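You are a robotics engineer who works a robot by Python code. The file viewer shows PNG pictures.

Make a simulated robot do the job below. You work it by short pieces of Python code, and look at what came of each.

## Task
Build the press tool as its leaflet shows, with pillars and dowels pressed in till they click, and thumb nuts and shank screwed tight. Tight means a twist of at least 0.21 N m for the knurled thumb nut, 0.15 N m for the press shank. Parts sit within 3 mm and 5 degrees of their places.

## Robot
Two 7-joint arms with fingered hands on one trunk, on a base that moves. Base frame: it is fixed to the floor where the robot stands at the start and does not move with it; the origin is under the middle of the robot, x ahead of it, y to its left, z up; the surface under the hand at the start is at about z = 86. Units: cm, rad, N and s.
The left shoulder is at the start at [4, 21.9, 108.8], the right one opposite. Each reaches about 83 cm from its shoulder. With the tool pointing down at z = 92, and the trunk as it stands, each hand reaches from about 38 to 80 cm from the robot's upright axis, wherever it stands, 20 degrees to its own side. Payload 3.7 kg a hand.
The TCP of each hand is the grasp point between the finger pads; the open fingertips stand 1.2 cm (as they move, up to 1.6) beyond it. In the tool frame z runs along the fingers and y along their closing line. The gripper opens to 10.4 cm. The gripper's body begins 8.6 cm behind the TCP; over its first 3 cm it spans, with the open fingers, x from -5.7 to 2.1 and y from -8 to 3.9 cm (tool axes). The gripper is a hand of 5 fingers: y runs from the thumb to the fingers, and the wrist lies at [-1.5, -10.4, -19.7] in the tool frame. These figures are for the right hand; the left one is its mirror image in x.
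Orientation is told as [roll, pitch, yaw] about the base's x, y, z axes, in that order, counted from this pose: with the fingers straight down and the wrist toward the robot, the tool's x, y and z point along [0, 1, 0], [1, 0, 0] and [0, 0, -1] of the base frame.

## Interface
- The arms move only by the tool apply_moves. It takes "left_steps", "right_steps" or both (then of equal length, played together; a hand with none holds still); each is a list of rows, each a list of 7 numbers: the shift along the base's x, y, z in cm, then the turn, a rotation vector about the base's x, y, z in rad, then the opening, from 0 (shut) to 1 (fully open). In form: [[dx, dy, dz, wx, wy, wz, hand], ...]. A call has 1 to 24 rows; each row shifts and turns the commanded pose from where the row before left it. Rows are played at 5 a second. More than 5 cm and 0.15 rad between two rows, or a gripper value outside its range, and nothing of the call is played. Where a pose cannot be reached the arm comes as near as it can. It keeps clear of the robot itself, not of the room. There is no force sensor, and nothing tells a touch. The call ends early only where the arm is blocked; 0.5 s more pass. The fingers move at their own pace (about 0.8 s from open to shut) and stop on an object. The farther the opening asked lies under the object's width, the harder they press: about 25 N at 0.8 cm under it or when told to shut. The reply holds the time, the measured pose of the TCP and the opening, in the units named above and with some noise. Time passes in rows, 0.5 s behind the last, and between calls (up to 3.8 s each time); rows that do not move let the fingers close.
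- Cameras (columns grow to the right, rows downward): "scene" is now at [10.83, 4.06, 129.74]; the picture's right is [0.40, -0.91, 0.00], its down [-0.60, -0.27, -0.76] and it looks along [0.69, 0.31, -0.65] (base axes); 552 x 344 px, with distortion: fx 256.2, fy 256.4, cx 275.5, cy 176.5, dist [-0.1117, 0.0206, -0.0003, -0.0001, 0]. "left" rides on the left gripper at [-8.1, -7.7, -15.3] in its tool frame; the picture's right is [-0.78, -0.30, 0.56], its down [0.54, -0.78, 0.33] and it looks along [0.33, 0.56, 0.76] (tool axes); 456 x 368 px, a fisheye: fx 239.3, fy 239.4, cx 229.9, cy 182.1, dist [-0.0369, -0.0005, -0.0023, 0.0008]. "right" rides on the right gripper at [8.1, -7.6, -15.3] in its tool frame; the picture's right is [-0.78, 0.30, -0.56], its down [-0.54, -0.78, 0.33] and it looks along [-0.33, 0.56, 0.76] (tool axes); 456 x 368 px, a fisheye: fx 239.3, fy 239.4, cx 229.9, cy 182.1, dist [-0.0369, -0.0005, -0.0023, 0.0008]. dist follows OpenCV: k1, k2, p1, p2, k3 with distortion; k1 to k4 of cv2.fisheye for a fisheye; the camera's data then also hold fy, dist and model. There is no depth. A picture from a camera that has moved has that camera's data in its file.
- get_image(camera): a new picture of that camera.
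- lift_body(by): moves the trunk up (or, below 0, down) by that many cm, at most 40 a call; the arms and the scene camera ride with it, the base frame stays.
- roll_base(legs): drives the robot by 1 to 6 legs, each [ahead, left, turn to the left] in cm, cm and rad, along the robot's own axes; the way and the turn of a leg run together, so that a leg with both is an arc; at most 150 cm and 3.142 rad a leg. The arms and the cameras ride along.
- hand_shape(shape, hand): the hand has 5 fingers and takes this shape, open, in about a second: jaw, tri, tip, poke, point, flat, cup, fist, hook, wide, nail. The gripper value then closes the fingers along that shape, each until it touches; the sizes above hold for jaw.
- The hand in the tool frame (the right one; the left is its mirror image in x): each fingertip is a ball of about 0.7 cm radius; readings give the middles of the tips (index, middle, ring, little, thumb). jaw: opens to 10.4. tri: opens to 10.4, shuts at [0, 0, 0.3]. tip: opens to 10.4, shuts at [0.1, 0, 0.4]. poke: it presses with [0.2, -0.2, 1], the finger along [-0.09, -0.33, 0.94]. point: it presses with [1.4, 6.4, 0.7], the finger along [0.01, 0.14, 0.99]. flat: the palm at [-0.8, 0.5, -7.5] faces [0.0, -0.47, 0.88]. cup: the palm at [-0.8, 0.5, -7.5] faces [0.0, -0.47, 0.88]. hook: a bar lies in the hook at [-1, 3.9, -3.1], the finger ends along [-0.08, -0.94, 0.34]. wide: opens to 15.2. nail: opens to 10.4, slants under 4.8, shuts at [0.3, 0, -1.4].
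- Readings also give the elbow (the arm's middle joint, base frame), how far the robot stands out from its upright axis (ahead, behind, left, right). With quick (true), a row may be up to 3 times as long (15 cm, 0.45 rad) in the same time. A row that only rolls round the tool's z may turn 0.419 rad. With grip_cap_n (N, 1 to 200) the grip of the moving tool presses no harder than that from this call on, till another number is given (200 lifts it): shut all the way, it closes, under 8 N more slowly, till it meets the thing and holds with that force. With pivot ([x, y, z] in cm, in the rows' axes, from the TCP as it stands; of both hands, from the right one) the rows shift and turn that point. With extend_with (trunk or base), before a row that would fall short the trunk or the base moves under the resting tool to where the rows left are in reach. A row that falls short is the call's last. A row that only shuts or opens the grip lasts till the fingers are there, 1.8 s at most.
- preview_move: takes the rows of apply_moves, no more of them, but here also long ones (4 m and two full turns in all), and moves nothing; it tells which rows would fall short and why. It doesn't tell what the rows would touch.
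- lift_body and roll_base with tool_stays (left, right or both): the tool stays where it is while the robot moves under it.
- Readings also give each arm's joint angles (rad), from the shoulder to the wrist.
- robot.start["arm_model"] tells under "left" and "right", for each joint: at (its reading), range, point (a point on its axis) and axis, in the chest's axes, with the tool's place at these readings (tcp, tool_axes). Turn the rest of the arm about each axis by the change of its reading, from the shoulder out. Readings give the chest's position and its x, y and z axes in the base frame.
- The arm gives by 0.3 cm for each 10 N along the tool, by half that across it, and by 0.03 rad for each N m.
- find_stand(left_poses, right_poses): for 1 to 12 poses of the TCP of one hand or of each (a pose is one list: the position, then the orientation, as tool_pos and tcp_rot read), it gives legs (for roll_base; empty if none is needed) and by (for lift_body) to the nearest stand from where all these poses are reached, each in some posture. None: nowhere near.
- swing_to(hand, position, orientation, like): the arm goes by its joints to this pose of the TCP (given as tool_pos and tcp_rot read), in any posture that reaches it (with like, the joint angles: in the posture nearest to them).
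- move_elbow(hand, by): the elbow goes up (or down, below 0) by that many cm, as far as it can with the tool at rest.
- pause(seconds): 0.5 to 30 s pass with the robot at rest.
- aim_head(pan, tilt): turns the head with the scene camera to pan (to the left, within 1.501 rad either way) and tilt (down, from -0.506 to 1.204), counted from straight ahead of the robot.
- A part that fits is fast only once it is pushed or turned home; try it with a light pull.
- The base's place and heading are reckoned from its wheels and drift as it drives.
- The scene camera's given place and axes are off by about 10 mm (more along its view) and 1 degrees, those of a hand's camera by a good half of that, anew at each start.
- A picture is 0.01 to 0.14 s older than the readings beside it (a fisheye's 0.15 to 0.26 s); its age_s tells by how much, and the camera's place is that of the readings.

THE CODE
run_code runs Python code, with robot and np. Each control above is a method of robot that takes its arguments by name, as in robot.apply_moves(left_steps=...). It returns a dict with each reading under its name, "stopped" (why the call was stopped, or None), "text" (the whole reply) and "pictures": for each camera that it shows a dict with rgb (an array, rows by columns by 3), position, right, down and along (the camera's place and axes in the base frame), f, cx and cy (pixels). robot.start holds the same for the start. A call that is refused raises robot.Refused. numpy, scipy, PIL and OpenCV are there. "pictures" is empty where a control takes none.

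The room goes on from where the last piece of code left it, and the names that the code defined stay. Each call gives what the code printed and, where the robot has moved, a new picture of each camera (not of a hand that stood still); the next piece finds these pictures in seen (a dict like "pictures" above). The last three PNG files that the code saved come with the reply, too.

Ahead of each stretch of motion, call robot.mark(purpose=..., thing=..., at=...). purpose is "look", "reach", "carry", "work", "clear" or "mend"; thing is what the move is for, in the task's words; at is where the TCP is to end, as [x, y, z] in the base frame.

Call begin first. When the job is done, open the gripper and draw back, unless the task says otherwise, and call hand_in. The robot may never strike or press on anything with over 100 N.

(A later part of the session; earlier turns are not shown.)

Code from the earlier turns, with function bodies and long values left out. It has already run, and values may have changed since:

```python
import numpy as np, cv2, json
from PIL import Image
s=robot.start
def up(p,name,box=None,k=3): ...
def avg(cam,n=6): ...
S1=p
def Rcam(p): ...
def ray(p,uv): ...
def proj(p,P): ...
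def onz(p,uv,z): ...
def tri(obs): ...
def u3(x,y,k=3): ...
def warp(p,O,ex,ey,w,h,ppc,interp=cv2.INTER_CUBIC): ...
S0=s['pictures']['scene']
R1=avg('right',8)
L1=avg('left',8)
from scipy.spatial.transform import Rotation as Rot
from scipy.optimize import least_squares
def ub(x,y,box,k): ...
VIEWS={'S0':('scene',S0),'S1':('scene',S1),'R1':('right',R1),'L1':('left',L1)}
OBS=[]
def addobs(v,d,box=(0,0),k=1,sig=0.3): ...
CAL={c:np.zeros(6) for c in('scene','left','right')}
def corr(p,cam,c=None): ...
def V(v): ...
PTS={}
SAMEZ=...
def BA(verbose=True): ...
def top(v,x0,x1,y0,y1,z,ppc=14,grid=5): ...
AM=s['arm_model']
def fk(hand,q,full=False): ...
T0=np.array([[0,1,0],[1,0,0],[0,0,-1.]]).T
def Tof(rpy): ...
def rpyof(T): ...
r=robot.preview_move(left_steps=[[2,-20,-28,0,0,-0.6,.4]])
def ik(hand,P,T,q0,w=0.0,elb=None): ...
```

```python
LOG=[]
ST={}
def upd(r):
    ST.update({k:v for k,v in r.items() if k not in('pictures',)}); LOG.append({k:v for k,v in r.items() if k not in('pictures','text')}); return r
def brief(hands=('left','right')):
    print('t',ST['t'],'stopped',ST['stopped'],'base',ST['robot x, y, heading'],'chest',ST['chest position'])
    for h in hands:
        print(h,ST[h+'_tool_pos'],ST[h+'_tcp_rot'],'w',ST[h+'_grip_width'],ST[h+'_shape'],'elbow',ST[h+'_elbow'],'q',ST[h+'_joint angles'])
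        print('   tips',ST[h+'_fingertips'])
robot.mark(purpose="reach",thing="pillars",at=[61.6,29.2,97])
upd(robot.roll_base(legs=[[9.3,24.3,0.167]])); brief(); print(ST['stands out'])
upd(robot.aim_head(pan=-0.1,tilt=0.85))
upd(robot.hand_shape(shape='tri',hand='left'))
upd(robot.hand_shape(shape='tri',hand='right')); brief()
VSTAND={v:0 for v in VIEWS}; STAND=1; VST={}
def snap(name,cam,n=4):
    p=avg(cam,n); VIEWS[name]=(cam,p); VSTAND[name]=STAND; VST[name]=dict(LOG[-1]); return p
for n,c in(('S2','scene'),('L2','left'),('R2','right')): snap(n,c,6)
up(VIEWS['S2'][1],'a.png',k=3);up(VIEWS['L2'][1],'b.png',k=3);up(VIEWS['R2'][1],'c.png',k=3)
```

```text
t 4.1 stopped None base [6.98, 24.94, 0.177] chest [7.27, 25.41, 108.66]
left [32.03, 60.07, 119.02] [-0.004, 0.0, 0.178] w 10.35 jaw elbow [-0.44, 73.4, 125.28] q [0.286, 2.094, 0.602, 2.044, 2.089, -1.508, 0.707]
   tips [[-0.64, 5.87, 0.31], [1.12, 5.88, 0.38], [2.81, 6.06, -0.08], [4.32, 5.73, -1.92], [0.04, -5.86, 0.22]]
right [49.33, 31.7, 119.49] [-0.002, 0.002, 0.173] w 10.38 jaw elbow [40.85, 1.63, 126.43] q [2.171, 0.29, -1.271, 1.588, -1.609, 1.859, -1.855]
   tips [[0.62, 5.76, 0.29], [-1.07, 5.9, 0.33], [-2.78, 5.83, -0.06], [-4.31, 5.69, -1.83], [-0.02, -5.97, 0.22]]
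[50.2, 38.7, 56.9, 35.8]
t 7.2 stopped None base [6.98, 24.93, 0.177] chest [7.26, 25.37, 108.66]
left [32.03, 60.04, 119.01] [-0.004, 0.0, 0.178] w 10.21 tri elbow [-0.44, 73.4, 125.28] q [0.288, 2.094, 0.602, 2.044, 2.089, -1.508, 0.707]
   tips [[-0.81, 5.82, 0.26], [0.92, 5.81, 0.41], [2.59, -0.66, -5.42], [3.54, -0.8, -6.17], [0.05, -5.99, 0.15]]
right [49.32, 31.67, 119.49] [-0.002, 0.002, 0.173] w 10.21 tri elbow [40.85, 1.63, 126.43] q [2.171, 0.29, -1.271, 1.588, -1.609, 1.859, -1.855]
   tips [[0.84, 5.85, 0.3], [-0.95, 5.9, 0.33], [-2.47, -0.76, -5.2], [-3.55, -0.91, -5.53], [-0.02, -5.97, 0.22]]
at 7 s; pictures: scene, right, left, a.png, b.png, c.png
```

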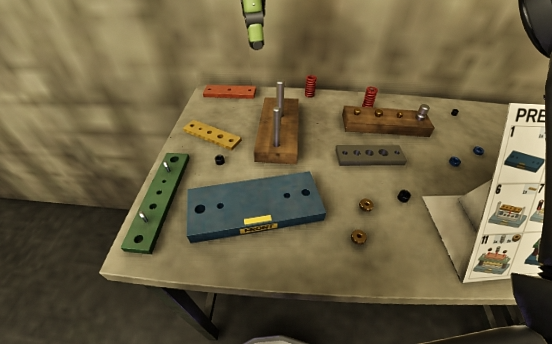

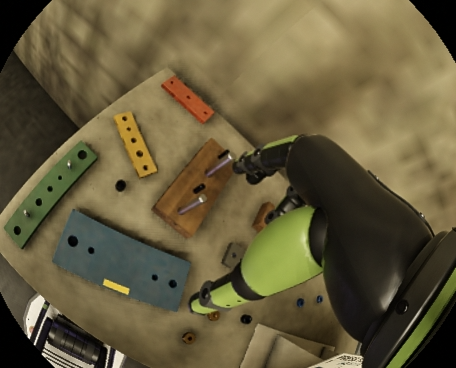

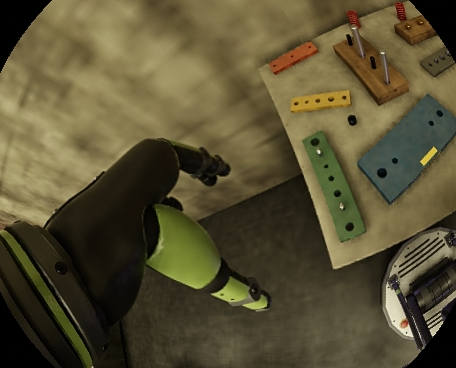

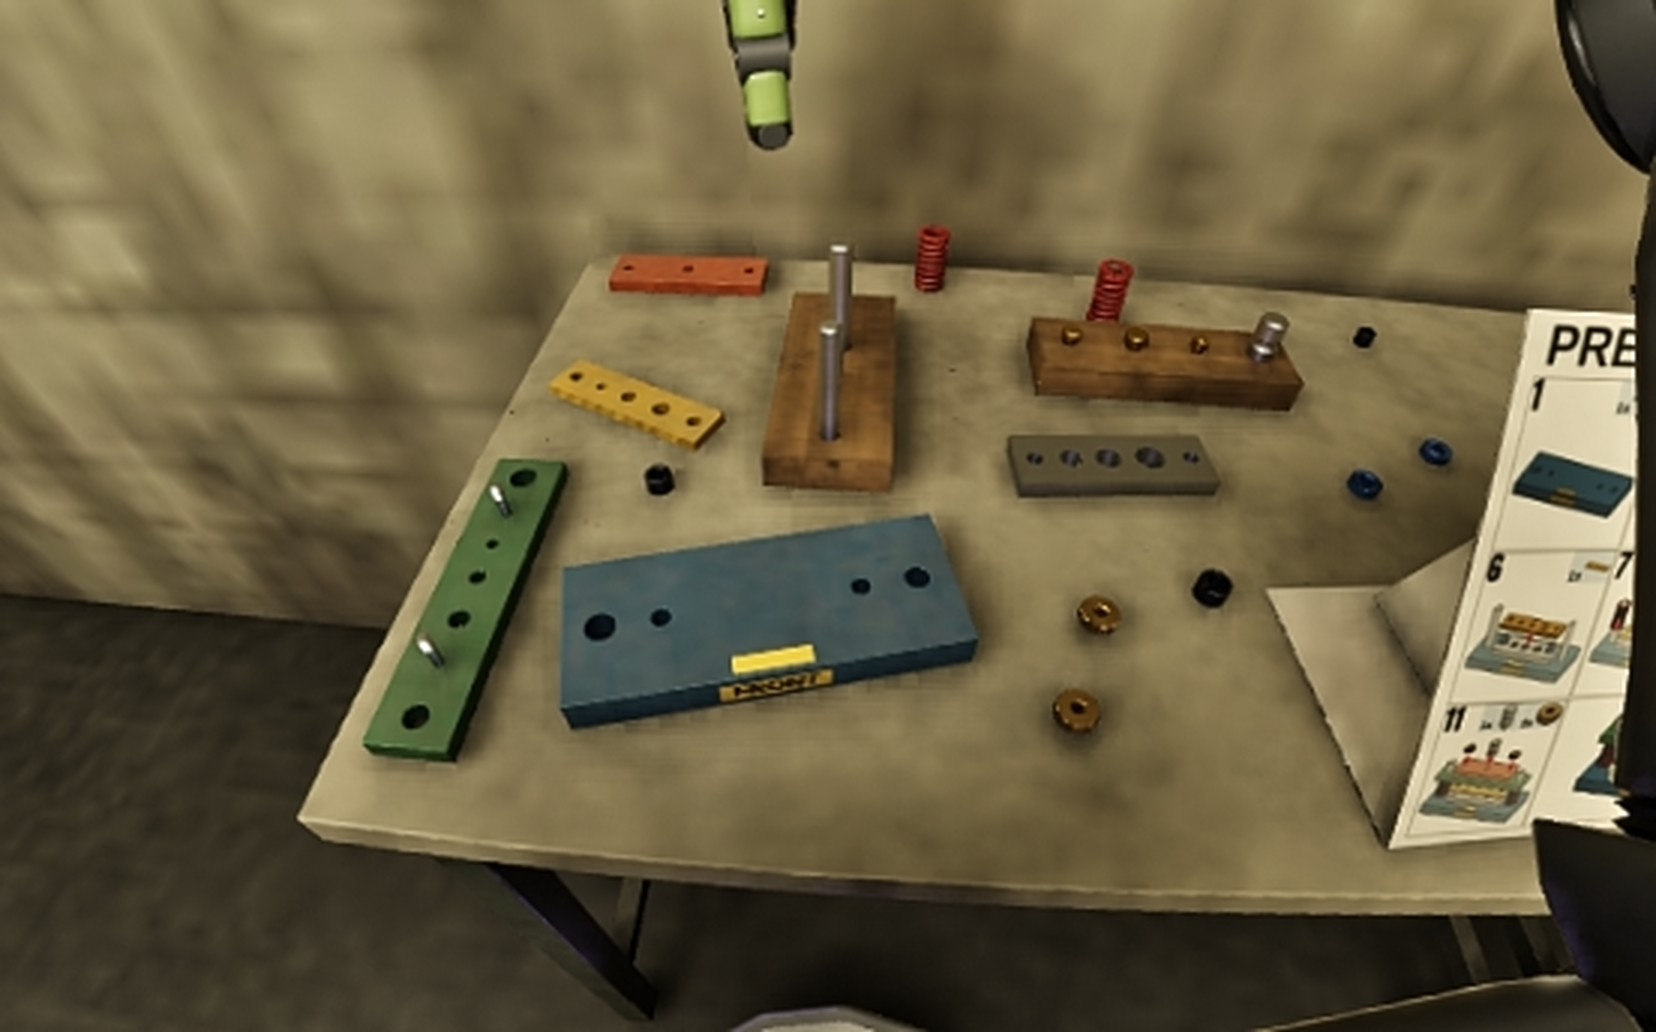

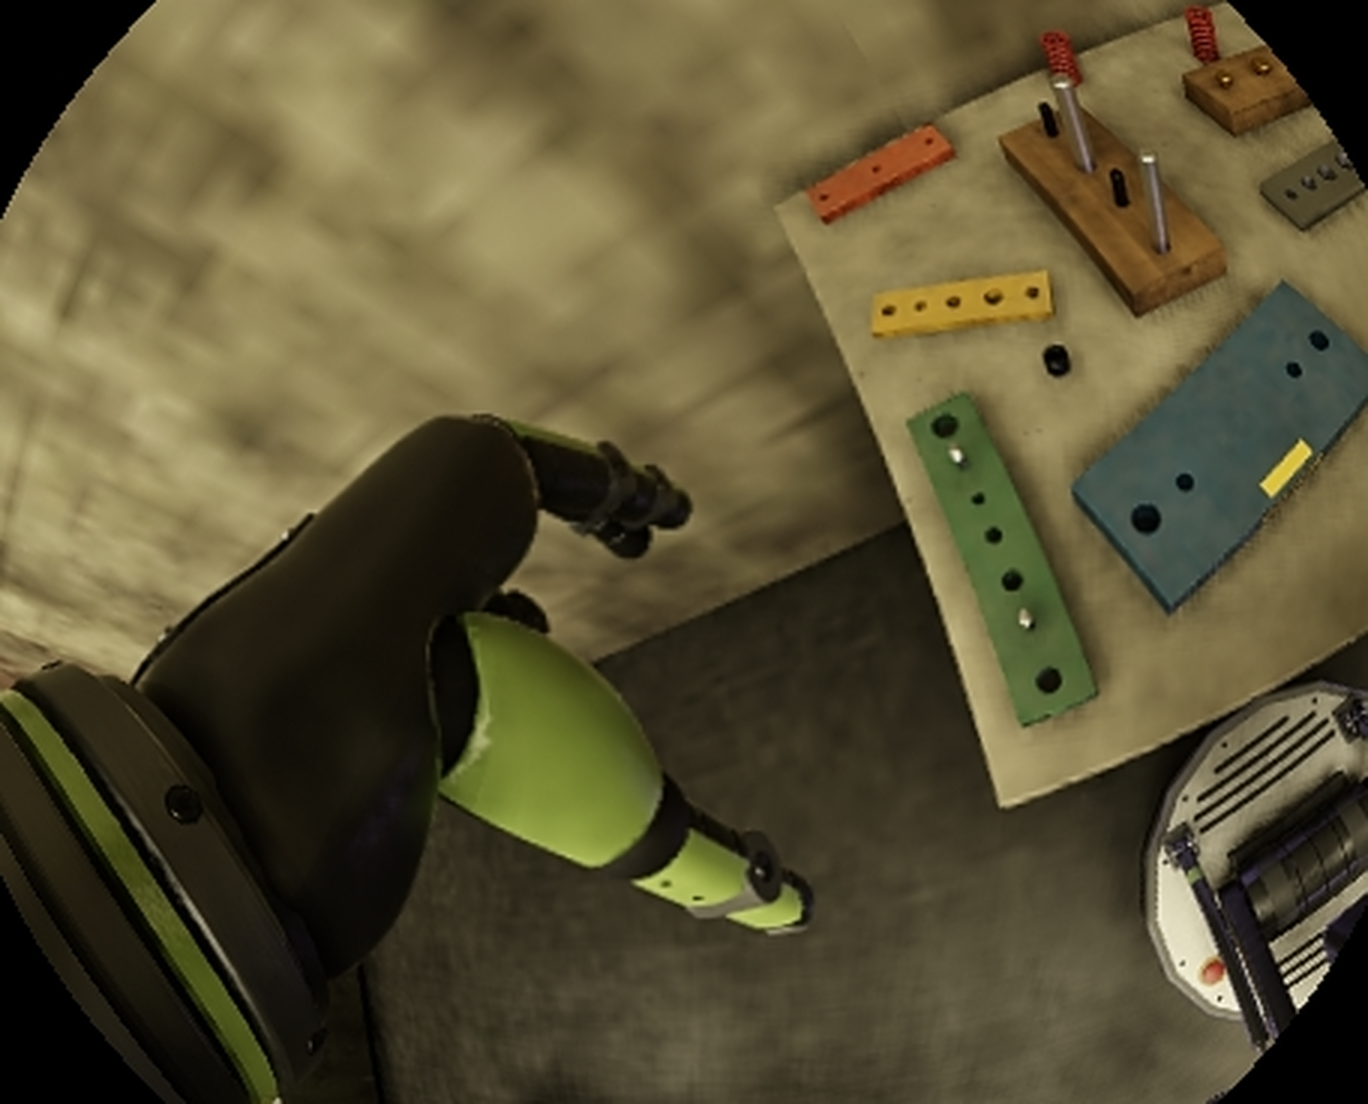

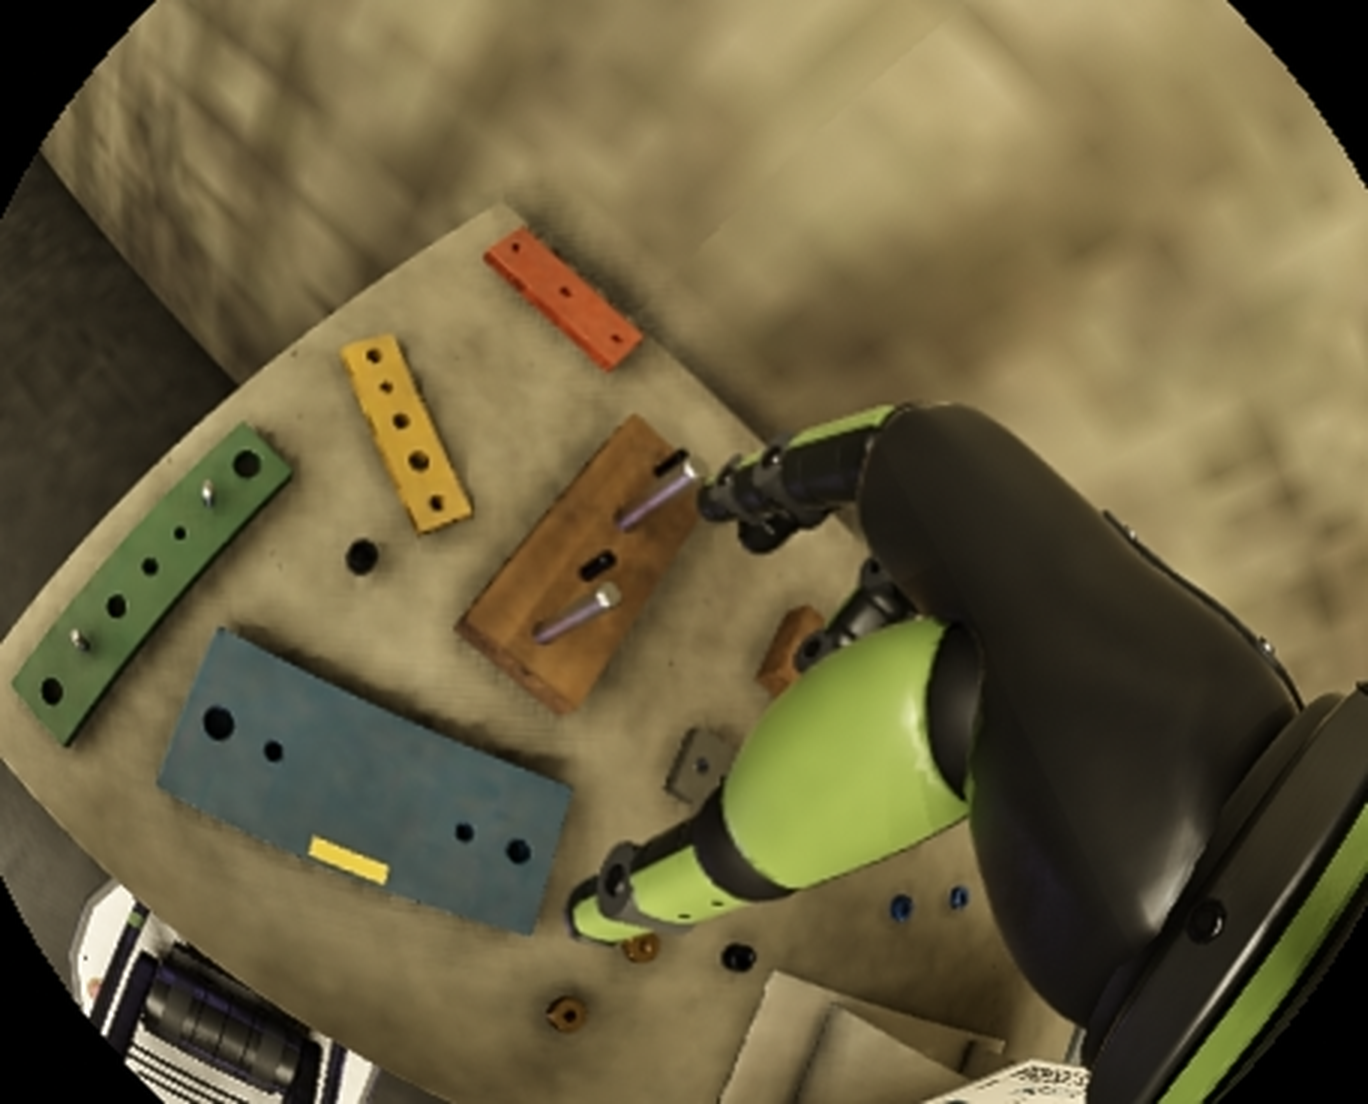

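```python
from scipy.special import erf
SOFF={0:np.zeros(3),1:np.zeros(3)}   # reported frame of a stand -> world (x,y,heading about the bench centre)
PIV=np.array([50,25,0.])
def Rz(a): return Rot.from_rotvec([0,0,a]).as_matrix()
def standp(q,o):
    R=Rz(o[2]); q=dict(q); q['position']=R@(q['position']-PIV)+PIV+np.r_[o[:2],0]
    for k in('right','down','along'): q[k]=R@q[k]
    return q
def V(v): return standp(corr(VIEWS[v][1],VIEWS[v][0]),SOFF[VSTAND[v]])
def discfit(p,C,r,fixr=False,margin=2.5,sig=0.65,arc=None):
    C=np.array(C,float); img=np.asarray(p['rgb'],float); H,W=img.shape[:2]
    img=(img/255)**1.0*255
    x=np.array([0,0,r]); out=None
    for it in range(3):
        c=C+np.r_[x[:2],0]
        a=np.linspace(0,2*np.pi,24); uv=proj(p,c+x[2]*np.c_[np.cos(a),np.sin(a),0*a])
        u0,v0=np.floor(uv.min(0)-4).astype(int);u1,v1=np.ceil(uv.max(0)+4).astype(int)
        if u0<0 or v0<0 or u1>=W or v1>=H: return None
        U,Vv=np.meshgrid(np.arange(u0,u1+1),np.arange(v0,v1+1)); px=np.c_[U.ravel(),Vv.ravel()].astype(float)
        P=onz(p,px,C[2])[:,:2]; Pu=onz(p,px+[.5,0],C[2])[:,:2]*2-2*P; Pv=onz(p,px+[0,.5],C[2])[:,:2]*2-2*P
        def sd(x):
            d=P-(C[:2]+x[:2]); n=np.linalg.norm(d,axis=1)+1e-9; e=d/n[:,None]
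            return (n-x[2])/np.hypot((e*Pu).sum(1),(e*Pv).sum(1))
        s0=sd(x); m=(np.abs(s0)<margin+(1 if it==0 else 0))
        if arc is not None:
            d=P-c[:2]; m&=arc(np.arctan2(d[:,1],d[:,0]))
        I=img[Vv.ravel()[m],U.ravel()[m]]
        def f(y):
            xx=np.r_[y[:2],r] if fixr else y
            w=0.5*(1+erf(sd(xx)[m]/sig/1.414)); A=np.c_[w,1-w]
            co=np.linalg.lstsq(A,I,rcond=None)[0]; f.co=co
            return (A@co-I).ravel()
        so=least_squares(f,x[:2] if fixr else x,x_scale=.05,diff_step=None,max_nfev=30); x=np.r_[so.x[:2],r] if fixr else so.x
        f(so.x)
    c=C+np.r_[x[:2],0]; con=np.linalg.norm(f.co[0]-f.co[1])/1.73; rms=np.sqrt(np.mean(so.fun**2))
    return dict(c=c,r=x[2],uv=proj(p,c),q=rms/max(con,1),con=con,shift=np.linalg.norm(proj(p,c)-proj(p,C)))
def BA(verbose=1,show=None,free=None):
    cnt={}
    for o in OBS: cnt[o[1]]=cnt.get(o[1],0)+1
    names=sorted(n for n in cnt if cnt[n]>1)
    for n in names:
        if n not in PTS: PTS[n]=tri([(V(o[0]),o[2]) for o in OBS if o[1]==n])[0]
    idx={n:i for i,n in enumerate(names)}; cams=list(CAL); sts=[k for k in SOFF if k!=1]
    byv={}
    for o in OBS:
        if o[1] in idx: byv.setdefault(o[0],[]).append(o)
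    vs=list(byv)
    arr={v:(np.array([idx[o[1]] for o in os_]),np.array([o[2] for o in os_]),np.array([o[3] for o in os_])) for v,os_ in byv.items()}
    pri=np.concatenate([np.r_[[.7,.7,1.2],[.012]*3] if c=='scene' else np.r_[[.35,.35,.6],[.007]*3] for c in cams])
    n1=18+3*len(sts); n2=n1+6*len(vs); N=n2+3*len(names)
    vp=np.r_[[VSIG[0]]*3,[VSIG[1]]*3]
    def resv(v,x):
        ii,uv,sg=arr[v]; cam,p=VIEWS[v]; j=vs.index(v); ci=cams.index(cam)
        o=np.zeros(3) if VSTAND[v]==1 else x[18+3*sts.index(VSTAND[v]):][:3]
        q=standp(corr(p,cam,x[6*ci:6*ci+6]+x[n1+6*j:n1+6*j+6]),o)
        return ((proj(q,x[n2:].reshape(-1,3)[ii])-uv)/sg[:,None]).ravel()
    x=np.r_[np.concatenate([CAL[c] for c in cams]),np.concatenate([SOFF[k] for k in sts]),np.zeros(6*len(vs)),np.concatenate([PTS[n] for n in names])]
    Pm=np.zeros((N,N)); d=np.r_[1/pri**2,np.tile(1/np.array([1,1,.02])**2,len(sts)),np.tile(1/vp**2,len(vs)),np.zeros(3*len(names))]; Pm[np.arange(N),np.arange(N)]=d
    for g in SAMEZ:
        ii=[n2+3*idx[n]+2 for n in g if n in idx]
        if len(ii)>1: Pm[np.ix_(ii,ii)]+=(np.eye(len(ii))-1/len(ii))/0.015**2
    Hx=np.zeros((N,N)); bx=np.zeros(N)
    for n,(z,sz) in ZPRI.items():
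        if n in idx: k=n2+3*idx[n]+2; Hx[k,k]+=1/sz**2; bx[k]+=z/sz**2
    for it in range(6):
        Hh=Pm+Hx; g=Pm@x+Hx@x-bx
        for j,v in enumerate(vs):
            r0=resv(v,x); ii=arr[v][0]; ci=cams.index(VIEWS[v][0]); J=np.zeros((len(r0),N))
            for k in range(6):
                y=x.copy(); y[6*ci+k]+=1e-5; J[:,6*ci+k]=J[:,n1+6*j+k]=(resv(v,y)-r0)/1e-5
            if VSTAND[v]!=1:
                b=18+3*sts.index(VSTAND[v])
                for k in range(3): y=x.copy(); y[b+k]+=1e-5; J[:,b+k]=(resv(v,y)-r0)/1e-5
            for k in range(3):
                y=x.copy(); y[n2+k::3]+=1e-5; dd=(resv(v,y)-r0)/1e-5; J[np.arange(len(r0)),n2+3*np.repeat(ii,2)+k]=dd
            e=np.repeat(np.linalg.norm(r0.reshape(-1,2),axis=1),2); w=1/(1+(e/2.5)**2) if it>1 else 1/np.maximum(1,e/2.5)
            nz=np.flatnonzero(np.abs(J).sum(0)); Jn=J[:,nz]
            Hh[np.ix_(nz,nz)]+=Jn.T@(Jn*w[:,None]); g[nz]+=Jn.T@(w*r0)
        x=x-np.linalg.solve(Hh+1e-9*np.eye(N),g)
    for i,c in enumerate(cams): CAL[c]=x[6*i:6*i+6]
    for i,k in enumerate(sts): SOFF[k]=x[18+3*i:21+3*i]
    for j,v in enumerate(vs): VDEL[v]=x[n1+6*j:n1+6*j+6]
    for n in names: PTS[n]=x[n2+3*idx[n]:n2+3+3*idx[n]]
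    sd=np.sqrt(np.diag(np.linalg.inv(Hh+1e-9*np.eye(N))))
    if verbose:
        for i,c in enumerate(cams): print(c,CAL[c][:3],np.degrees(CAL[c][3:]),'sd',sd[6*i:6*i+3],np.degrees(sd[6*i+3:6*i+6]))
        for k in sts[-3:]: print('stand',k,SOFF[k][:2],np.degrees(SOFF[k][2]))
        for v in vs[-(verbose if verbose>1 else 6):]:
            e=resv(v,x).reshape(-1,2)*arr[v][2][:,None]
            print(v,len(e),'rms %.2f'%np.sqrt((e**2).mean()),'del',VDEL[v][:3],np.degrees(VDEL[v][3:]),[(o[1],np.round(ee,1).tolist()) for o,ee in zip(byv[v],e) if np.linalg.norm(ee)>3*o[3]])
        for n in (names if show=='all' else (show or [])):
            if n in idx: print(n,PTS[n],sd[n2+3*idx[n]:n2+3+3*idx[n]])
VSIG=[0.02,0.0007]; VDEL={}; ZPRI={}
def V(v): return standp(corr(VIEWS[v][1],VIEWS[v][0],CAL[VIEWS[v][0]]+VDEL.get(v,0)),SOFF[VSTAND[v]])
addobs('S2',dict(bpL=(600,626),bdL=(661,617),bdR=(861,586),bpR=(917,577),d0=(1035,458),d1=(1072,458),d2=(1108,458),d3=(1150,457),d4=(1191,457),nutA=(1100,609),nutB=(1077,708),y0=(576,376),y1=(600,386),y2=(628,397),y3=(660,409),y4=(693,421),r0=(628,268),r1=(688,269),r2=(749,270),g0=(522,478),g1=(492,544),g2=(477,577),g3=(459,619),g4=(415,716),buM=(659,479),buL=(1212,588),buS=(1364,336),spA=(1364,484),spB=(1435,451)),k=3,sig=.4)
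addobs('S2',dict(lTL=(1529,310),lBL=(1391,847),pNt=(829,326),pFt=(840,247),pNb=(830,435),sgAt=(933,232),sgBt=(1114,268),puA=(1072,333),puB=(1136,335),puC=(1200,341),shT=(1273,318)),k=3,sig=.6)
addobs('L2',dict(bpL=(1146,519),bdL=(1185,482),bdR=(1294,370),bpR=(1319,341),d0=(1291,194),y0=(888,310),y1=(920,306),y2=(953,302),y3=(993,297),y4=(1033,292),r0=(824,198),r1=(876,169),r2=(929,141),g0=(945,426),g1=(978,499),g2=(993,535),g3=(1012,580),g4=(1048,680),buM=(1056,360)),k=3,sig=.4)
addobs('L2',dict(pNt=(1149,155),pFt=(1063,81),pNb=(1163,249),pFb=(1088,168),dNt=(1118,174),dNb=(1122,202),dFt=(1045,106),dFb=(1052,133),sgAt=(1057,40),puA=(1226,76),puB=(1262,63)),k=3,sig=.6)
addobs('R2',dict(bpL=(218,723),bdL=(273,751),bdR=(464,832),bpR=(518,851),d0=(702,765),y0=(374,356),y1=(386,386),y2=(401,421),y3=(419,460),y4=(436,503),r0=(516,247),r1=(565,291),r2=(616,339),g0=(247,464),g1=(180,533),g2=(150,567),g3=(116,606),g4=(52,691),buM=(361,556),buL=(738,957),nutB=(569,1015),spA=(902,908)),k=3,sig=.4)
addobs('R2',dict(pNt=(609,595),pFt=(694,469),pNb=(541,636),pFb=(625,522),dNt=(607,558),dNb=(588,573),dFt=(682,456),dFb=(660,470)),k=3,sig=.6)
addobs('S0',dict(g2=(398,483),g3=(344,528),g4=(221,633)),(100,85),6); addobs('L1',dict(buS=(1203,83)),(160,0),6)
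OBS[:]=[o for o in OBS if not(o[0]=='S1' and o[1]=='r2')]
SAMEZ[4]=['g0','g1','g2','g3','g4']
BA(0)
RAD=dict(bpL=.95,bpR=.75,bdL=.55,bdR=.55,y0=.55,y1=.45,y2=.55,y3=.65,y4=.55,g0=.95,g1=.4,g2=.5,g3=.65,g4=.75,d0=.55,d1=.8,d2=.9,d3=1.05,d4=.55,r0=.4,r1=.5,r2=.4)
RM={}
def refine(v,names=None,maxq=.2,maxshift=2.5,pr=True,sig=.15):
    p=V(v); out=[]
    for n in (names or [o[1] for o in OBS if o[0]==v and o[1] in RAD]):
        try: f=discfit(p,PTS[n],RAD[n])
        except Exception as e: f=None
        if f is None: continue
        ok=f['q']<maxq and f['shift']<maxshift and abs(f['r']/RAD[n]-1)<.3 and f['con']>15
        out.append('%s%s r%.2f q%.2f s%.1f'%('' if ok else '!',n,f['r'],f['q'],f['shift']))
        if ok:
            addobs(v,{n:f['uv']},sig=max(sig,f['q']*2)*(1.5 if n[0] in 'd' else 1)); RM.setdefault(n,{})[v]=f['r']
    if pr: print(v,'; '.join(out))
for v in VIEWS: refine(v)
BA(8,'all')
```

```text
S0 bpL r0.99 q0.07 s0.2; bdL r0.59 q0.06 s0.2; bdR r0.60 q0.08 s0.2; bpR r0.82 q0.08 s0.2; d0 r0.54 q0.09 s0.4; d1 r0.87 q0.20 s0.4; !d2 r1.03 q0.24 s0.3; !d3 r1.20 q0.24 s0.4; d4 r0.55 q0.09 s0.1; !y0 r0.35 q0.05 s0.2; !y1 r0.24 q0.03 s0.2; y2 r0.48 q0.05 s0.1; y3 r0.63 q0.05 s0.0; y4 r0.44 q0.08 s0.2; r0 r0.30 q0.09 s0.1; !r1 r0.24 q0.03 s0.1; !r2 r-1.13 q0.00 s0.2; g0 r0.98 q0.08 s0.1; g1 r0.32 q0.04 s0.1; g2 r0.49 q0.06 s0.1; g3 r0.62 q0.07 s0.2; g4 r0.77 q0.05 s0.2
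S1 bpR r0.82 q0.08 s0.1; bdR r0.60 q0.07 s0.1; d0 r0.63 q0.14 s0.2; !d1 r0.93 q0.27 s0.2; !d2 r1.02 q0.26 s0.4; !d3 r1.20 q0.20 s0.2; d4 r0.58 q0.11 s0.1
R1 bdR r0.62 q0.05 s0.2; bpR r0.82 q0.06 s0.2; d0 r0.61 q0.06 s0.3; d1 r0.87 q0.12 s0.3; d2 r1.05 q0.08 s0.2; d3 r1.18 q0.09 s0.3; d4 r0.63 q0.08 s0.2; y0 r0.53 q0.07 s0.0; y1 r0.34 q0.05 s0.1; y2 r0.56 q0.06 s0.1; y3 r0.68 q0.07 s0.2; y4 r0.56 q0.06 s0.1; !r0 r0.20 q0.06 s0.1; r1 r0.43 q0.05 s0.0; !r2 r0.07 q0.02 s0.3
L1 bpR r0.83 q0.08 s0.2; bdR r0.63 q0.09 s0.2; bdL r0.59 q0.06 s0.2; bpL r1.03 q0.06 s0.0; d0 r0.62 q0.14 s0.1; d1 r0.94 q0.11 s0.1; d2 r1.06 q0.10 s0.2; d3 r1.19 q0.16 s0.4; d4 r0.59 q0.12 s0.1; y4 r0.53 q0.09 s0.4; !r0 r24.99 q0.43 s79.4; !r1 r0.02 q0.02 s0.2; !r2 r0.01 q0.02 s0.5; g0 r0.90 q0.12 s0.3; g1 r0.38 q0.06 s0.2
S2 bpL r1.02 q0.08 s0.1; bdL r0.64 q0.08 s0.1; bdR r0.63 q0.07 s0.1; bpR r0.84 q0.10 s0.1; d0 r0.64 q0.15 s0.2; !d1 r0.90 q0.26 s0.2; !d2 r1.06 q0.23 s0.2; d3 r1.21 q0.17 s0.1; d4 r0.63 q0.18 s0.1; y0 r0.51 q0.06 s0.2; !y1 r0.28 q0.05 s0.2; y2 r0.60 q0.07 s0.1; y3 r0.75 q0.08 s0.1; y4 r0.56 q0.08 s0.2; r0 r0.34 q0.07 s0.1; r1 r0.45 q0.05 s0.1; r2 r0.34 q0.04 s0.2; g0 r1.01 q0.09 s0.1; g1 r0.38 q0.06 s0.2; g2 r0.53 q0.07 s0.0; g3 r0.70 q0.08 s0.0; g4 r0.84 q0.09 s0.1
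L2 bpL r1.04 q0.08 s0.2; bdL r0.63 q0.08 s0.1; bdR r0.62 q0.09 s0.2; bpR r0.83 q0.10 s0.3; d0 r0.53 q0.08 s0.2; y0 r0.57 q0.07 s0.4; y1 r0.48 q0.06 s0.1; y2 r0.61 q0.07 s0.2; y3 r0.75 q0.16 s0.4; y4 r0.56 q0.07 s0.2; r0 r0.33 q0.05 s0.2; r1 r0.38 q0.05 s0.1; r2 r0.30 q0.03 s0.3; g0 r1.05 q0.09 s0.1; g1 r0.43 q0.06 s0.1; g2 r0.58 q0.06 s0.1; g3 r0.72 q0.10 s0.2; g4 r0.84 q0.09 s0.3
R2 bpL r1.01 q0.06 s0.2; bdL r0.60 q0.05 s0.2; bdR r0.59 q0.06 s0.2; bpR r0.82 q0.08 s0.2; d0 r0.57 q0.11 s0.1; y0 r0.60 q0.08 s0.2; y1 r0.46 q0.05 s0.3; y2 r0.62 q0.06 s0.2; y3 r0.78 q0.08 s0.2; y4 r0.55 q0.08 s0.3; r0 r0.37 q0.07 s0.1; r1 r0.52 q0.05 s0.2; r2 r0.44 q0.06 s0.1; g0 r1.03 q0.09 s0.1; g1 r0.40 q0.07 s0.1; g2 r0.56 q0.05 s0.1; g3 r0.72 q0.09 s0.2; g4 r0.83 q0.08 s0.3
scene [-0.    1.11 -1.78] [ 0.6  -0.08 -0.58] sd [0.11 0.22 0.24] [0.1  0.17 0.16]
left [0.01 0.15 0.02] [ 0.4  -0.46 -0.1 ] sd [0.22 0.17 0.32] [0.15 0.13 0.18]
right [0.33 0.03 0.76] [-0.19 -0.32 -0.33] sd [0.21 0.25 0.31] [0.16 0.13 0.17]
stand 0 [0.05 0.58] 0.17090965730616572
R1 39 rms 0.29 del [-0.01  0.    0.  ] [-0.01 -0.04 -0.02] []
L1 36 rms 0.25 del [-0. -0. -0.] [ 0.02  0.01 -0.01] []
S0 41 rms 0.19 del [ 0. -0.  0.] [-0.    0.02  0.  ] []
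S1 13 rms 0.25 del [ 0. -0.  0.] [0.01 0.01 0.01] []
S2 40 rms 0.21 del [-0.01  0.01 -0.  ] [-0.01 -0.03 -0.01] []
L2 30 rms 0.21 del [0. 0. 0.] [-0.02 -0.01  0.01] []
R2 30 rms 0.18 del [ 0.01 -0.   -0.  ] [0.01 0.04 0.01] []
bdL [43.47 39.17 88.97] [0.32 0.19 0.57]
bdR [47.16 26.6  88.97] [0.35 0.17 0.57]
bpL [42.37 42.88 88.97] [0.31 0.21 0.57]
bpR [48.25 22.87 88.97] [0.36 0.18 0.57]
buL [50.74  1.55 86.96] [0.39 0.31 0.59]
buM [57.85 42.96 86.99] [0.46 0.25 0.6 ]
buS [ 85.89 -24.14  86.99] [1.57 1.18 1.11]
d0 [62.22 13.45 87.77] [0.49 0.26 0.58]
d1 [62.51 10.47 87.77] [0.49 0.28 0.58]
d2 [62.87  7.4  87.77] [0.5  0.3  0.58]
d3 [63.25  3.88 87.77] [0.5  0.33 0.58]
d4 [63.62  0.4  87.77] [0.51 0.35 0.58]
dFb [79.84 30.12 89.21] [0.68 0.29 0.58]
dFt [79.53 30.04 92.82] [0.68 0.29 0.56]
dNb [67.76 29.88 89.21] [0.55 0.25 0.58]
dNt [67.59 29.91 92.82] [0.55 0.25 0.56]
g0 [56.31 53.48 87.73] [0.45 0.31 0.58]
g1 [49.47 53.31 87.73] [0.39 0.29 0.58]
g2 [46.39 53.25 87.74] [0.36 0.29 0.58]
g3 [42.79 53.15 87.73] [0.33 0.28 0.58]
g4 [35.43 52.99 87.74] [0.27 0.27 0.58]
lBL [32.41 -5.08 86.76] [0.26 0.34 0.61]
lBR [ 36.97 -46.85  86.57] [0.46 0.91 0.8 ]
lTL [ 47.51  -3.52 112.35] [0.36 0.35 0.4 ]
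nutA [47.6  10.31 87.46] [0.36 0.24 0.59]
nutB [40.07 12.74 87.46] [0.29 0.21 0.59]
pFb [73.45 29.92 89.21] [0.61 0.27 0.58]
pFt [73.36 30.04 99.23] [0.61 0.26 0.5 ]
pNb [61.54 29.82 89.21] [0.49 0.22 0.58]
pNt [61.63 29.92 99.23] [0.49 0.22 0.5 ]
puA [76.26  9.16 90.7 ] [0.68 0.34 0.6 ]
puB [76.36  3.31 90.74] [0.68 0.38 0.61]
puC [76.74 -2.74 90.49] [0.74 0.43 0.64]
r0 [89.27 54.02 87.43] [0.77 0.39 0.59]
r1 [89.37 47.43 87.43] [0.77 0.35 0.59]
r2 [89.47 40.79 87.44] [0.76 0.33 0.59]
sgAt [90.78 21.57 92.05] [0.83 0.34 0.59]
sgBt [86.2   3.79 92.05] [0.79 0.41 0.59]
shT [76.38 -8.4  93.53] [0.82 0.53 0.68]
spA [ 63.17 -14.94  86.82] [0.53 0.49 0.62]
spB [ 68.21 -23.84  86.82] [0.59 0.58 0.62]
y0 [70.17 53.65 87.16] [0.58 0.34 0.59]
y1 [68.94 50.91 87.16] [0.57 0.32 0.59]
y2 [67.65 48.1  87.16] [0.55 0.3  0.59]
y3 [66.18 44.82 87.16] [0.54 0.27 0.59]
y4 [64.74 41.65 87.16] [0.52 0.25 0.59]
at 7 s; pictures: none, as the robot has not moved
```

```python
from scipy.spatial.transform import Slerp
from scipy.ndimage import map_coordinates, gaussian_filter
D=np.radians
def meas(h): return np.array(ST[h+'_tool_pos'],float),Tof(ST[h+'_tcp_rot'])
CMD={}; OPEN={'left':1.0,'right':1.0}
def resync(*hs):
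    for h in hs or('left','right'): CMD[h]=meas(h)
resync()
def TY(yaw,roll=0,pitch=0): return Tof([D(roll),D(pitch),D(yaw)])
def plan(h,wps,v=3.2,w=.11,blend=3.0,ease=True):
    """wps: (P,T or None,open or None); returns absolute poses per row"""
    P=[CMD[h][0]];T=[CMD[h][1]];O=[OPEN[h]]
    for wp in wps:
        wp=list(wp)+[None]*(3-len(wp))
        P.append(P[-1] if wp[0] is None else np.array(wp[0],float));T.append(T[-1] if wp[1] is None else wp[1]);O.append(O[-1] if wp[2] is None else wp[2])
    rv=[np.zeros(3)]
    for a in T[1:]:
        r=Rot.from_matrix(a@T[0].T).as_rotvec(); n=np.linalg.norm(r)
        if n>1e-6 and np.linalg.norm(r-2*np.pi*r/n-rv[-1])<np.linalg.norm(r-rv[-1]): r=r-2*np.pi*r/n
        rv.append(r)
    X=np.c_[np.array(P),np.array(rv),O]
    def cost(d): d=np.atleast_2d(d); return np.maximum.reduce([np.linalg.norm(d[:,:3],axis=1)/v,np.linalg.norm(d[:,3:6],axis=1)/w,np.abs(d[:,6])/.3,1e-6+0*d[:,0]])
    pts=[X[0]]
    for i in range(1,len(X)-1):
        a=np.linalg.norm((X[i]-X[i-1])[:3]);b=np.linalg.norm((X[i+1]-X[i])[:3]); bl=blend[i-1] if np.ndim(blend) else blend
        A=X[i]+(X[i-1]-X[i])*min(.5,bl/max(a,1e-6));B=X[i]+(X[i+1]-X[i])*min(.5,bl/max(b,1e-6))
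        for t in np.linspace(0,1,12): pts.append((1-t)**2*A+2*t*(1-t)*X[i]+t*t*B)
    pts.append(X[-1]); pts=np.array(pts); sN=np.r_[0,np.cumsum(cost(np.diff(pts,axis=0)))]
    L=sN[-1]
    if ease and L>1.5:
        n=int(np.ceil(L+2)); pr=np.minimum(1,np.minimum((np.arange(n)+.7)/2.2,(n-np.arange(n)-.5)/2.8))
    else: n=max(1,int(np.ceil(L-1e-3))); pr=np.ones(n)
    u=np.cumsum(pr)/pr.sum()*L
    Y=np.array([np.interp(u,sN,pts[:,k]) for k in range(7)]).T
    return [(y[:3],Rot.from_rotvec(y[3:6]).as_matrix()@T[0],float(np.clip(y[6],0,1))) for y in Y]
def torows(h,poses,start=None):
    P,T=start or CMD[h]; rows=[]
    for p,t,o in poses:
        rows.append([float(a) for a in np.r_[p-P,Rot.from_matrix(t@T.T).as_rotvec(),o]]); P,T=p,t
    return rows
def prev(**hp):
    for h,poses in hp.items():
        ii=np.unique(np.linspace(0,len(poses)-1,min(24,len(poses))).round().astype(int))
        print(h,len(poses),'rows:',robot.preview_move(**{h+'_steps':torows(h,[poses[i] for i in ii])})['text'].split('\n')[0])
def play(cap=None,quiet=False,**hp):
    n=max(len(p) for p in hp.values()); hp={h:p+[p[-1]]*(n-len(p)) for h,p in hp.items()}
    k=int(np.ceil(n/24)); cuts=np.linspace(0,n,k+1).round().astype(int)
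    for a,b in zip(cuts[:-1],cuts[1:]):
        kw={h+'_steps':torows(h,p[a:b]) for h,p in hp.items()}
        if cap: kw['grip_cap_n']=cap
        r=upd(robot.apply_moves(**kw))
        for h,p in hp.items(): CMD[h]=(p[b-1][0],p[b-1][1]); OPEN[h]=p[b-1][2]
        extra={k:v for k,v in r.items() if k not in KNOWN}
        if r['stopped'] or extra:
            print('STOP/EXTRA',r['stopped'],extra)
            if r['stopped']: rep(*hp); return False
    if not quiet: rep(*hp)
    return True
KNOWN=set(ST)|{'pictures'}
def err(h):
    p,t=meas(h); return p-CMD[h][0],Rot.from_matrix(t@CMD[h][1].T).as_rotvec()
def rep(*hs):
    for h in hs:
        e,r=err(h); print('t%.1f'%ST['t'],h,ST[h+'_tool_pos'],'rpy',np.degrees(ST[h+'_tcp_rot']),'err',e,np.degrees(r),'w',ST[h+'_grip_width'],'elb',ST[h+'_elbow'],'q',np.round(ST[h+'_joint angles'],2).tolist(),'chestz',ST['chest position'][2])
def tips(h): print(h,ST[h+'_shape'],ST[h+'_fingertips'])
def profile(p,A,B,half=1.6,n=33):
    A=np.array(A);B=np.array(B); Pm=A+np.linspace(0,1,25)[:,None]*(B-A); ax=(B-A)/np.linalg.norm(B-A)
    s_=np.cross(ax,Pm-p['position']); s_/=np.linalg.norm(s_,axis=1,keepdims=True)
    o=np.linspace(-half,half,n); uv=proj(p,Pm[:,None]+o[None,:,None]*s_[:,None])
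    I=np.stack([map_coordinates(np.asarray(p['rgb'],float)[...,c],[uv[...,1],uv[...,0]],order=3) for c in range(3)],-1).mean(0)
    return o,I
for v in('R1','S0','R2','L1'):
    for nm,a,b in(('N','pNb','pNt'),('F','pFb','pFt')):
        A,B=PTS[a],PTS[b]; o,I=profile(V(v),A+(B-A)*.1,A+(B-A)*.45,n=65); c=I[:,2]-I[:,1]*.5-I[:,0]*.3; g=np.gradient(c)
        print(v,nm,'width %.2f'%(o[np.argmin(g)]-o[np.argmax(g)]),end='; ')
print('\nwall',onz(V('L2'),[u3(600,660),u3(905,522)],0),onz(V('S2'),[u3(10,594),u3(380,630)],0))
pl=plan('left',[([52,38,108],TY(-12),.5),([61.6,29.9,102.5],TY(-18),.4)],blend=8)
pr=plan('right',[([59,7,109],TY(35),.4)])
prev(left=pl,right=pr)
```

```text
R1 N width 0.50; R1 F width 0.55; S0 N width 0.50; S0 F width 0.70; R2 N width 0.55; R2 F width 0.65; L1 N width 0.60; L1 F width 0.60; 
wall [[ 94.69 158.97   0.  ]
 [ 96.21  74.53   0.  ]] [[ 93.98 224.02   0.  ]
 [ 95.12 125.96   0.  ]]
left 17 rows: left hand would fall short: row 12, 13, 14, 15, 16, 17 (row 12: joint 2 at its end (1 is at the shoulder); short by 3.0 cm and 0.035 rad; the last pose is in reach with the trunk moved by 10.0 cm; with extend_with the robot looks for a place from which the rows are in reach)
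right 11 rows: every row is in reach
at 7 s; pictures: scene
```

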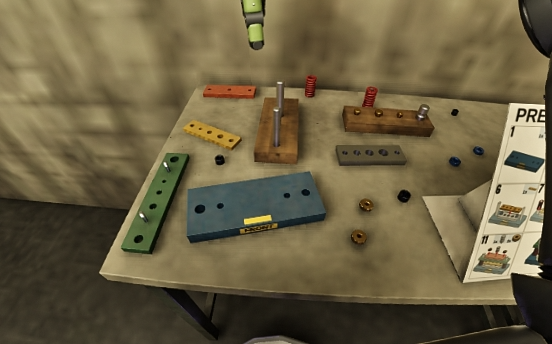

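```python
def chest():
    return np.array(ST['chest position'],float),np.array(ST['chest axes'],float).T
def tochest(P,T,ch=None):
    c,R=ch or chest(); return R.T@(np.array(P,float)-c),R.T@T
def swivel_elbow(h,P,T,phi):
    # phi: 0 = elbow straight down, 90 = outward, 180 = up (chest frame input)
    S=np.array(AM[h]['point'][1]); sg=1 if h=='left' else -1
    W=P+T@np.array([1.5*sg,-10.4,-19.7]); d=np.linalg.norm(W-S); u=(W-S)/d
    a=(31.78**2-29.35**2+d*d)/(2*d); rr=np.sqrt(max(31.78**2-a*a,0))
    dn=np.array([0,0,-1.])+u*u[2]; dn/=np.linalg.norm(dn); out=np.cross(u,dn)*sg
    return S+a*u+rr*(np.cos(D(phi))*dn+np.sin(D(phi))*out),d
def ikphi(h,P,T,phi,q0,ch=None):
    Pc,Tc=tochest(P,T,ch); E,d=swivel_elbow(h,Pc,Tc,phi); lo,hi=np.array(AM[h]['range']).T
    def f(q):
        p,t,pts,_=fk(h,q,True); return np.r_[p-Pc,Rot.from_matrix(t@Tc.T).as_rotvec()*30,(pts[3]-E)*.03]
    so=least_squares(f,np.clip(q0,lo+.02,hi-.02),bounds=(lo+.01,hi-.01),max_nfev=80)
    c,R=ch or chest(); return so.x,np.linalg.norm(so.fun[:6]),R@fk(h,so.x,True)[2][3]+c
q0=np.array([1.2,.6,1.0,1.3,1.2,-1.2,1.2])
for nm,P,y in(('pillar',[61.6,29.9,98],-18),('bpR',[48.2,22.9,98],-18),('mid',[45.3,32.9,91],16),('left',[43.5,39.2,100],16),('green',[46,53,88],-88),('yellow',[67.5,47.7,88],-25)):
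    for phi in(30,60,90,120):
        q,e,E=ikphi('left',P,TY(y),phi,q0); print(nm,phi,q,'e%.2f'%e,E)
```

```text
pillar 30 [ 1.14 -0.08 -0.6   1.5   0.5  -1.8   0.35] e0.00 [36.93 48.93 97.14]
pillar 60 [ 1.39  0.15 -1.01  1.5   0.91 -1.57  0.63] e0.00 [ 37.6   56.07 104.03]
pillar 90 [ 1.72  0.26 -1.48  1.5   1.25 -1.24  0.81] e0.00 [ 36.57  59.08 113.47]
pillar 120 [ 2.06  0.21 -1.96  1.5   1.6  -0.88  0.87] e0.00 [ 34.11  57.13 122.93]
bpR 30 [ 1.19 -0.05 -0.91  1.92  0.69 -2.    0.89] e0.01 [37.29 49.41 98.18]
bpR 60 [ 1.33  0.04 -1.04  1.92  0.85 -1.87  1.02] e0.00 [ 38.06  52.37 102.08]
bpR 90 [ 1.72  0.18 -1.41  1.92  1.16 -1.5   1.26] e0.00 [ 37.42  56.58 113.63]
bpR 120 [ 2.13  0.17 -1.81  1.92  1.4  -1.07  1.39] e0.00 [ 33.35  55.42 125.2 ]
mid 30 [ 1.4   0.29 -1.34  2.18  0.88 -2.    1.74] e0.03 [ 36.18  59.98 103.86]
mid 60 [ 1.4   0.29 -1.34  2.18  0.88 -2.    1.74] e0.01 [ 36.19  59.98 103.89]
mid 90 [ 1.6   0.32 -1.53  2.18  1.02 -1.83  1.88] e0.00 [ 36.22  60.76 109.82]
mid 120 [ 2.06  0.25 -1.93  2.18  1.24 -1.39  2.08] e0.00 [ 33.77  58.19 122.8 ]
left 30 [ 1.63  0.5  -1.19  2.26  1.21 -2.    1.68] e0.02 [ 33.17  65.87 111.25]
left 60 [ 1.63  0.5  -1.19  2.27  1.21 -2.    1.68] e0.01 [ 33.16  65.87 111.27]
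left 90 [ 1.78  0.54 -1.34  2.27  1.29 -1.86  1.73] e0.00 [ 31.85  66.72 115.11]
left 120 [ 2.31  0.52 -1.88  2.27  1.48 -1.38  1.82] e0.00 [ 25.95  65.16 127.48]
green 30 [ 0.74  0.54 -0.24  1.72  1.47 -2.   -0.95] e0.00 [24.14 66.7  89.76]
green 60 [ 0.95  0.86 -0.71  1.72  1.77 -1.62 -0.97] e0.00 [21.59 73.49 97.26]
green 90 [ 1.54  1.02 -1.56  1.72  2.12 -1.24 -1.12] e0.00 [ 20.72  76.32 108.14]
green 120 [ 2.14  0.87 -2.41  1.72  2.61 -0.95 -1.45] e0.00 [ 22.04  73.72 119.03]
yellow 30 [ 1.02  0.24 -0.47  1.26  0.73 -1.48 -0.16] e0.00 [33.23 58.69 94.03]
yellow 60 [ 1.23  0.46 -0.98  1.26  1.11 -1.22  0.03] e0.00 [32.65 64.65 99.99]
yellow 90 [ 1.55  0.54 -1.57  1.26  1.48 -0.92  0.13] e0.00 [ 32.55  66.87 108.16]
yellow 120 [ 1.87  0.46 -2.16  1.26  1.94 -0.6   0.07] e0.00 [ 32.96  64.72 116.33]
at 7 s; pictures: none, as the robot has not moved
```

```python
def simswing(h,q1,n=9):
    qa=np.array(ST[h+'_joint angles']); c,R=chest()
    for t in np.linspace(0,1,n):
        p,T,pts,_=fk(h,qa+(q1-qa)*t,True); print('%.2f'%t,R@p+c,np.degrees(rpyof(R@T)),'elb',R@pts[3]+c,'wr',R@pts[5]+c)
qL,e,E=ikphi('left',[58,33,109],TY(-18),105,q0); print(qL,e,E)
simswing('left',qL)
for h in('left','right'):
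    c,R=chest(); p,T=fk(h,ST[h+'_joint angles']); print(h,R@p+c,ST[h+'_tool_pos'])
```

```text
[ 2.1   0.36 -1.65  1.53  1.64 -1.21  0.75] 3.783711753789812e-05 [ 31.66  61.19 123.95]
0.00 [ 32.08  59.7  119.07] [-0.12 -0.07 10.09] elb [ -0.48  73.42 125.32] wr [ 21.5   59.39 138.79]
0.12 [ 33.42  64.51 117.98] [-15.85  -2.42  14.96] elb [ -1.17  76.49 118.5 ] wr [ 20.81  68.21 136.09]
0.25 [ 36.57  66.48 115.49] [-29.26  -2.19  15.29] elb [  1.38  78.5  112.21] wr [ 23.    74.12 131.56]
0.38 [ 41.45  64.83 113.03] [-38.58  -1.19  11.21] elb [  6.63  79.24 107.76] wr [ 28.28  75.96 127.29]
0.50 [ 46.88  59.65 111.53] [-42.55  -0.47   4.08] elb [ 13.52  78.55 106.04] wr [ 35.33  73.31 124.97]
0.62 [ 51.44  51.96 110.96] [-40.42  -0.04  -4.19] elb [ 20.65  76.33 107.38] wr [ 42.02  66.62 125.  ]
0.75 [ 54.37  43.61 110.52] [-32.14   0.48 -11.56] elb [ 26.68  72.58 111.45] wr [ 46.62  57.2  126.51]
0.88 [ 56.16  36.73 109.66] [-18.32   0.88 -16.4 ] elb [ 30.53  67.45 117.36] wr [ 48.56  46.92 128.07]
1.00 [ 58.  33. 109.] [  0.   0. -18.] elb [ 31.66  61.19 123.95] wr [ 48.52  37.65 128.73]
left [ 32.08  59.7  119.07] [32.03, 60.04, 119.01]
right [ 49.31  31.36 119.41] [49.32, 31.67, 119.49]
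at 7 s; pictures: none, as the robot has not moved
```

```python
robot.mark(purpose="reach",thing="thick pillar",at=[59,7,109])
play(right=plan('right',[([59,7,109],TY(35),.4)]))
robot.mark(purpose="reach",thing="thin pillar",at=[61.6,29.9,98])
upd(robot.swing_to(hand='left',position=[58,33,109],orientation=[0,0,float(D(-18))],like=[float(a) for a in qL]))
CMD['left']=(np.array([58,33,109.]),TY(-18)); rep('left')
snap('L3','left');snap('R3','right');snap('S3','scene')
play(left=plan('left',[([61.6,29.9,102.5],TY(-18),.42)],v=2.5)); tips('left'); tips('right')
snap('L4','left');snap('S4','scene');snap('R4','right')
up(VIEWS['L4'][1],'a.png',k=3);up(VIEWS['R4'][1],'b.png',k=3)
```

```text
STOP/EXTRA None {"right joints allow a turn about the tool's z of": [2.618, 0.0]}
t10.3 right [58.9, 6.84, 108.87] rpy [ 0.23  0.   34.89] err [-0.1  -0.16 -0.13] [ 0.19  0.13 -0.11] w 4.13 elb [34.86, -19.79, 114.45] q [1.86, 1.1, -1.28, 1.78, -1.5, 1.45, -2.84] chestz 108.9
t15.1 left [58.02, 33.03, 108.98] rpy [  0.06   0.11 -17.99] err [ 0.02  0.03 -0.02] [0.09 0.09 0.01] w 10.21 elb [32.03, 61.39, 123.77] q [2.09, 0.36, -1.63, 1.54, 1.62, -1.22, 0.75] chestz 108.71
STOP/EXTRA None {"left joints allow a turn about the tool's z of": [1.571, -1.571]}
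t16.8 left [61.66, 30.04, 102.59] rpy [  0.06   0.11 -17.99] err [0.06 0.14 0.09] [0.09 0.09 0.01] w 4.03 elb [34.67, 58.35, 120.51] q [1.96, 0.25, -1.68, 1.45, 1.51, -1.13, 0.79] chestz 108.71
left tri [[-0.86, 2.49, 0.33], [0.9, 2.53, 0.26], [2.52, -0.66, -5.73], [3.63, -0.82, -6.33], [-0.18, -2.3, 0.08]]
right tri [[0.92, 2.73, 0.41], [-0.88, 2.8, 0.35], [-2.57, -0.69, -5.51], [-3.64, -0.72, -6.19], [-0.03, -2.83, 0.31]]
at 17 s; pictures: scene, right, left, a.png, b.png
```

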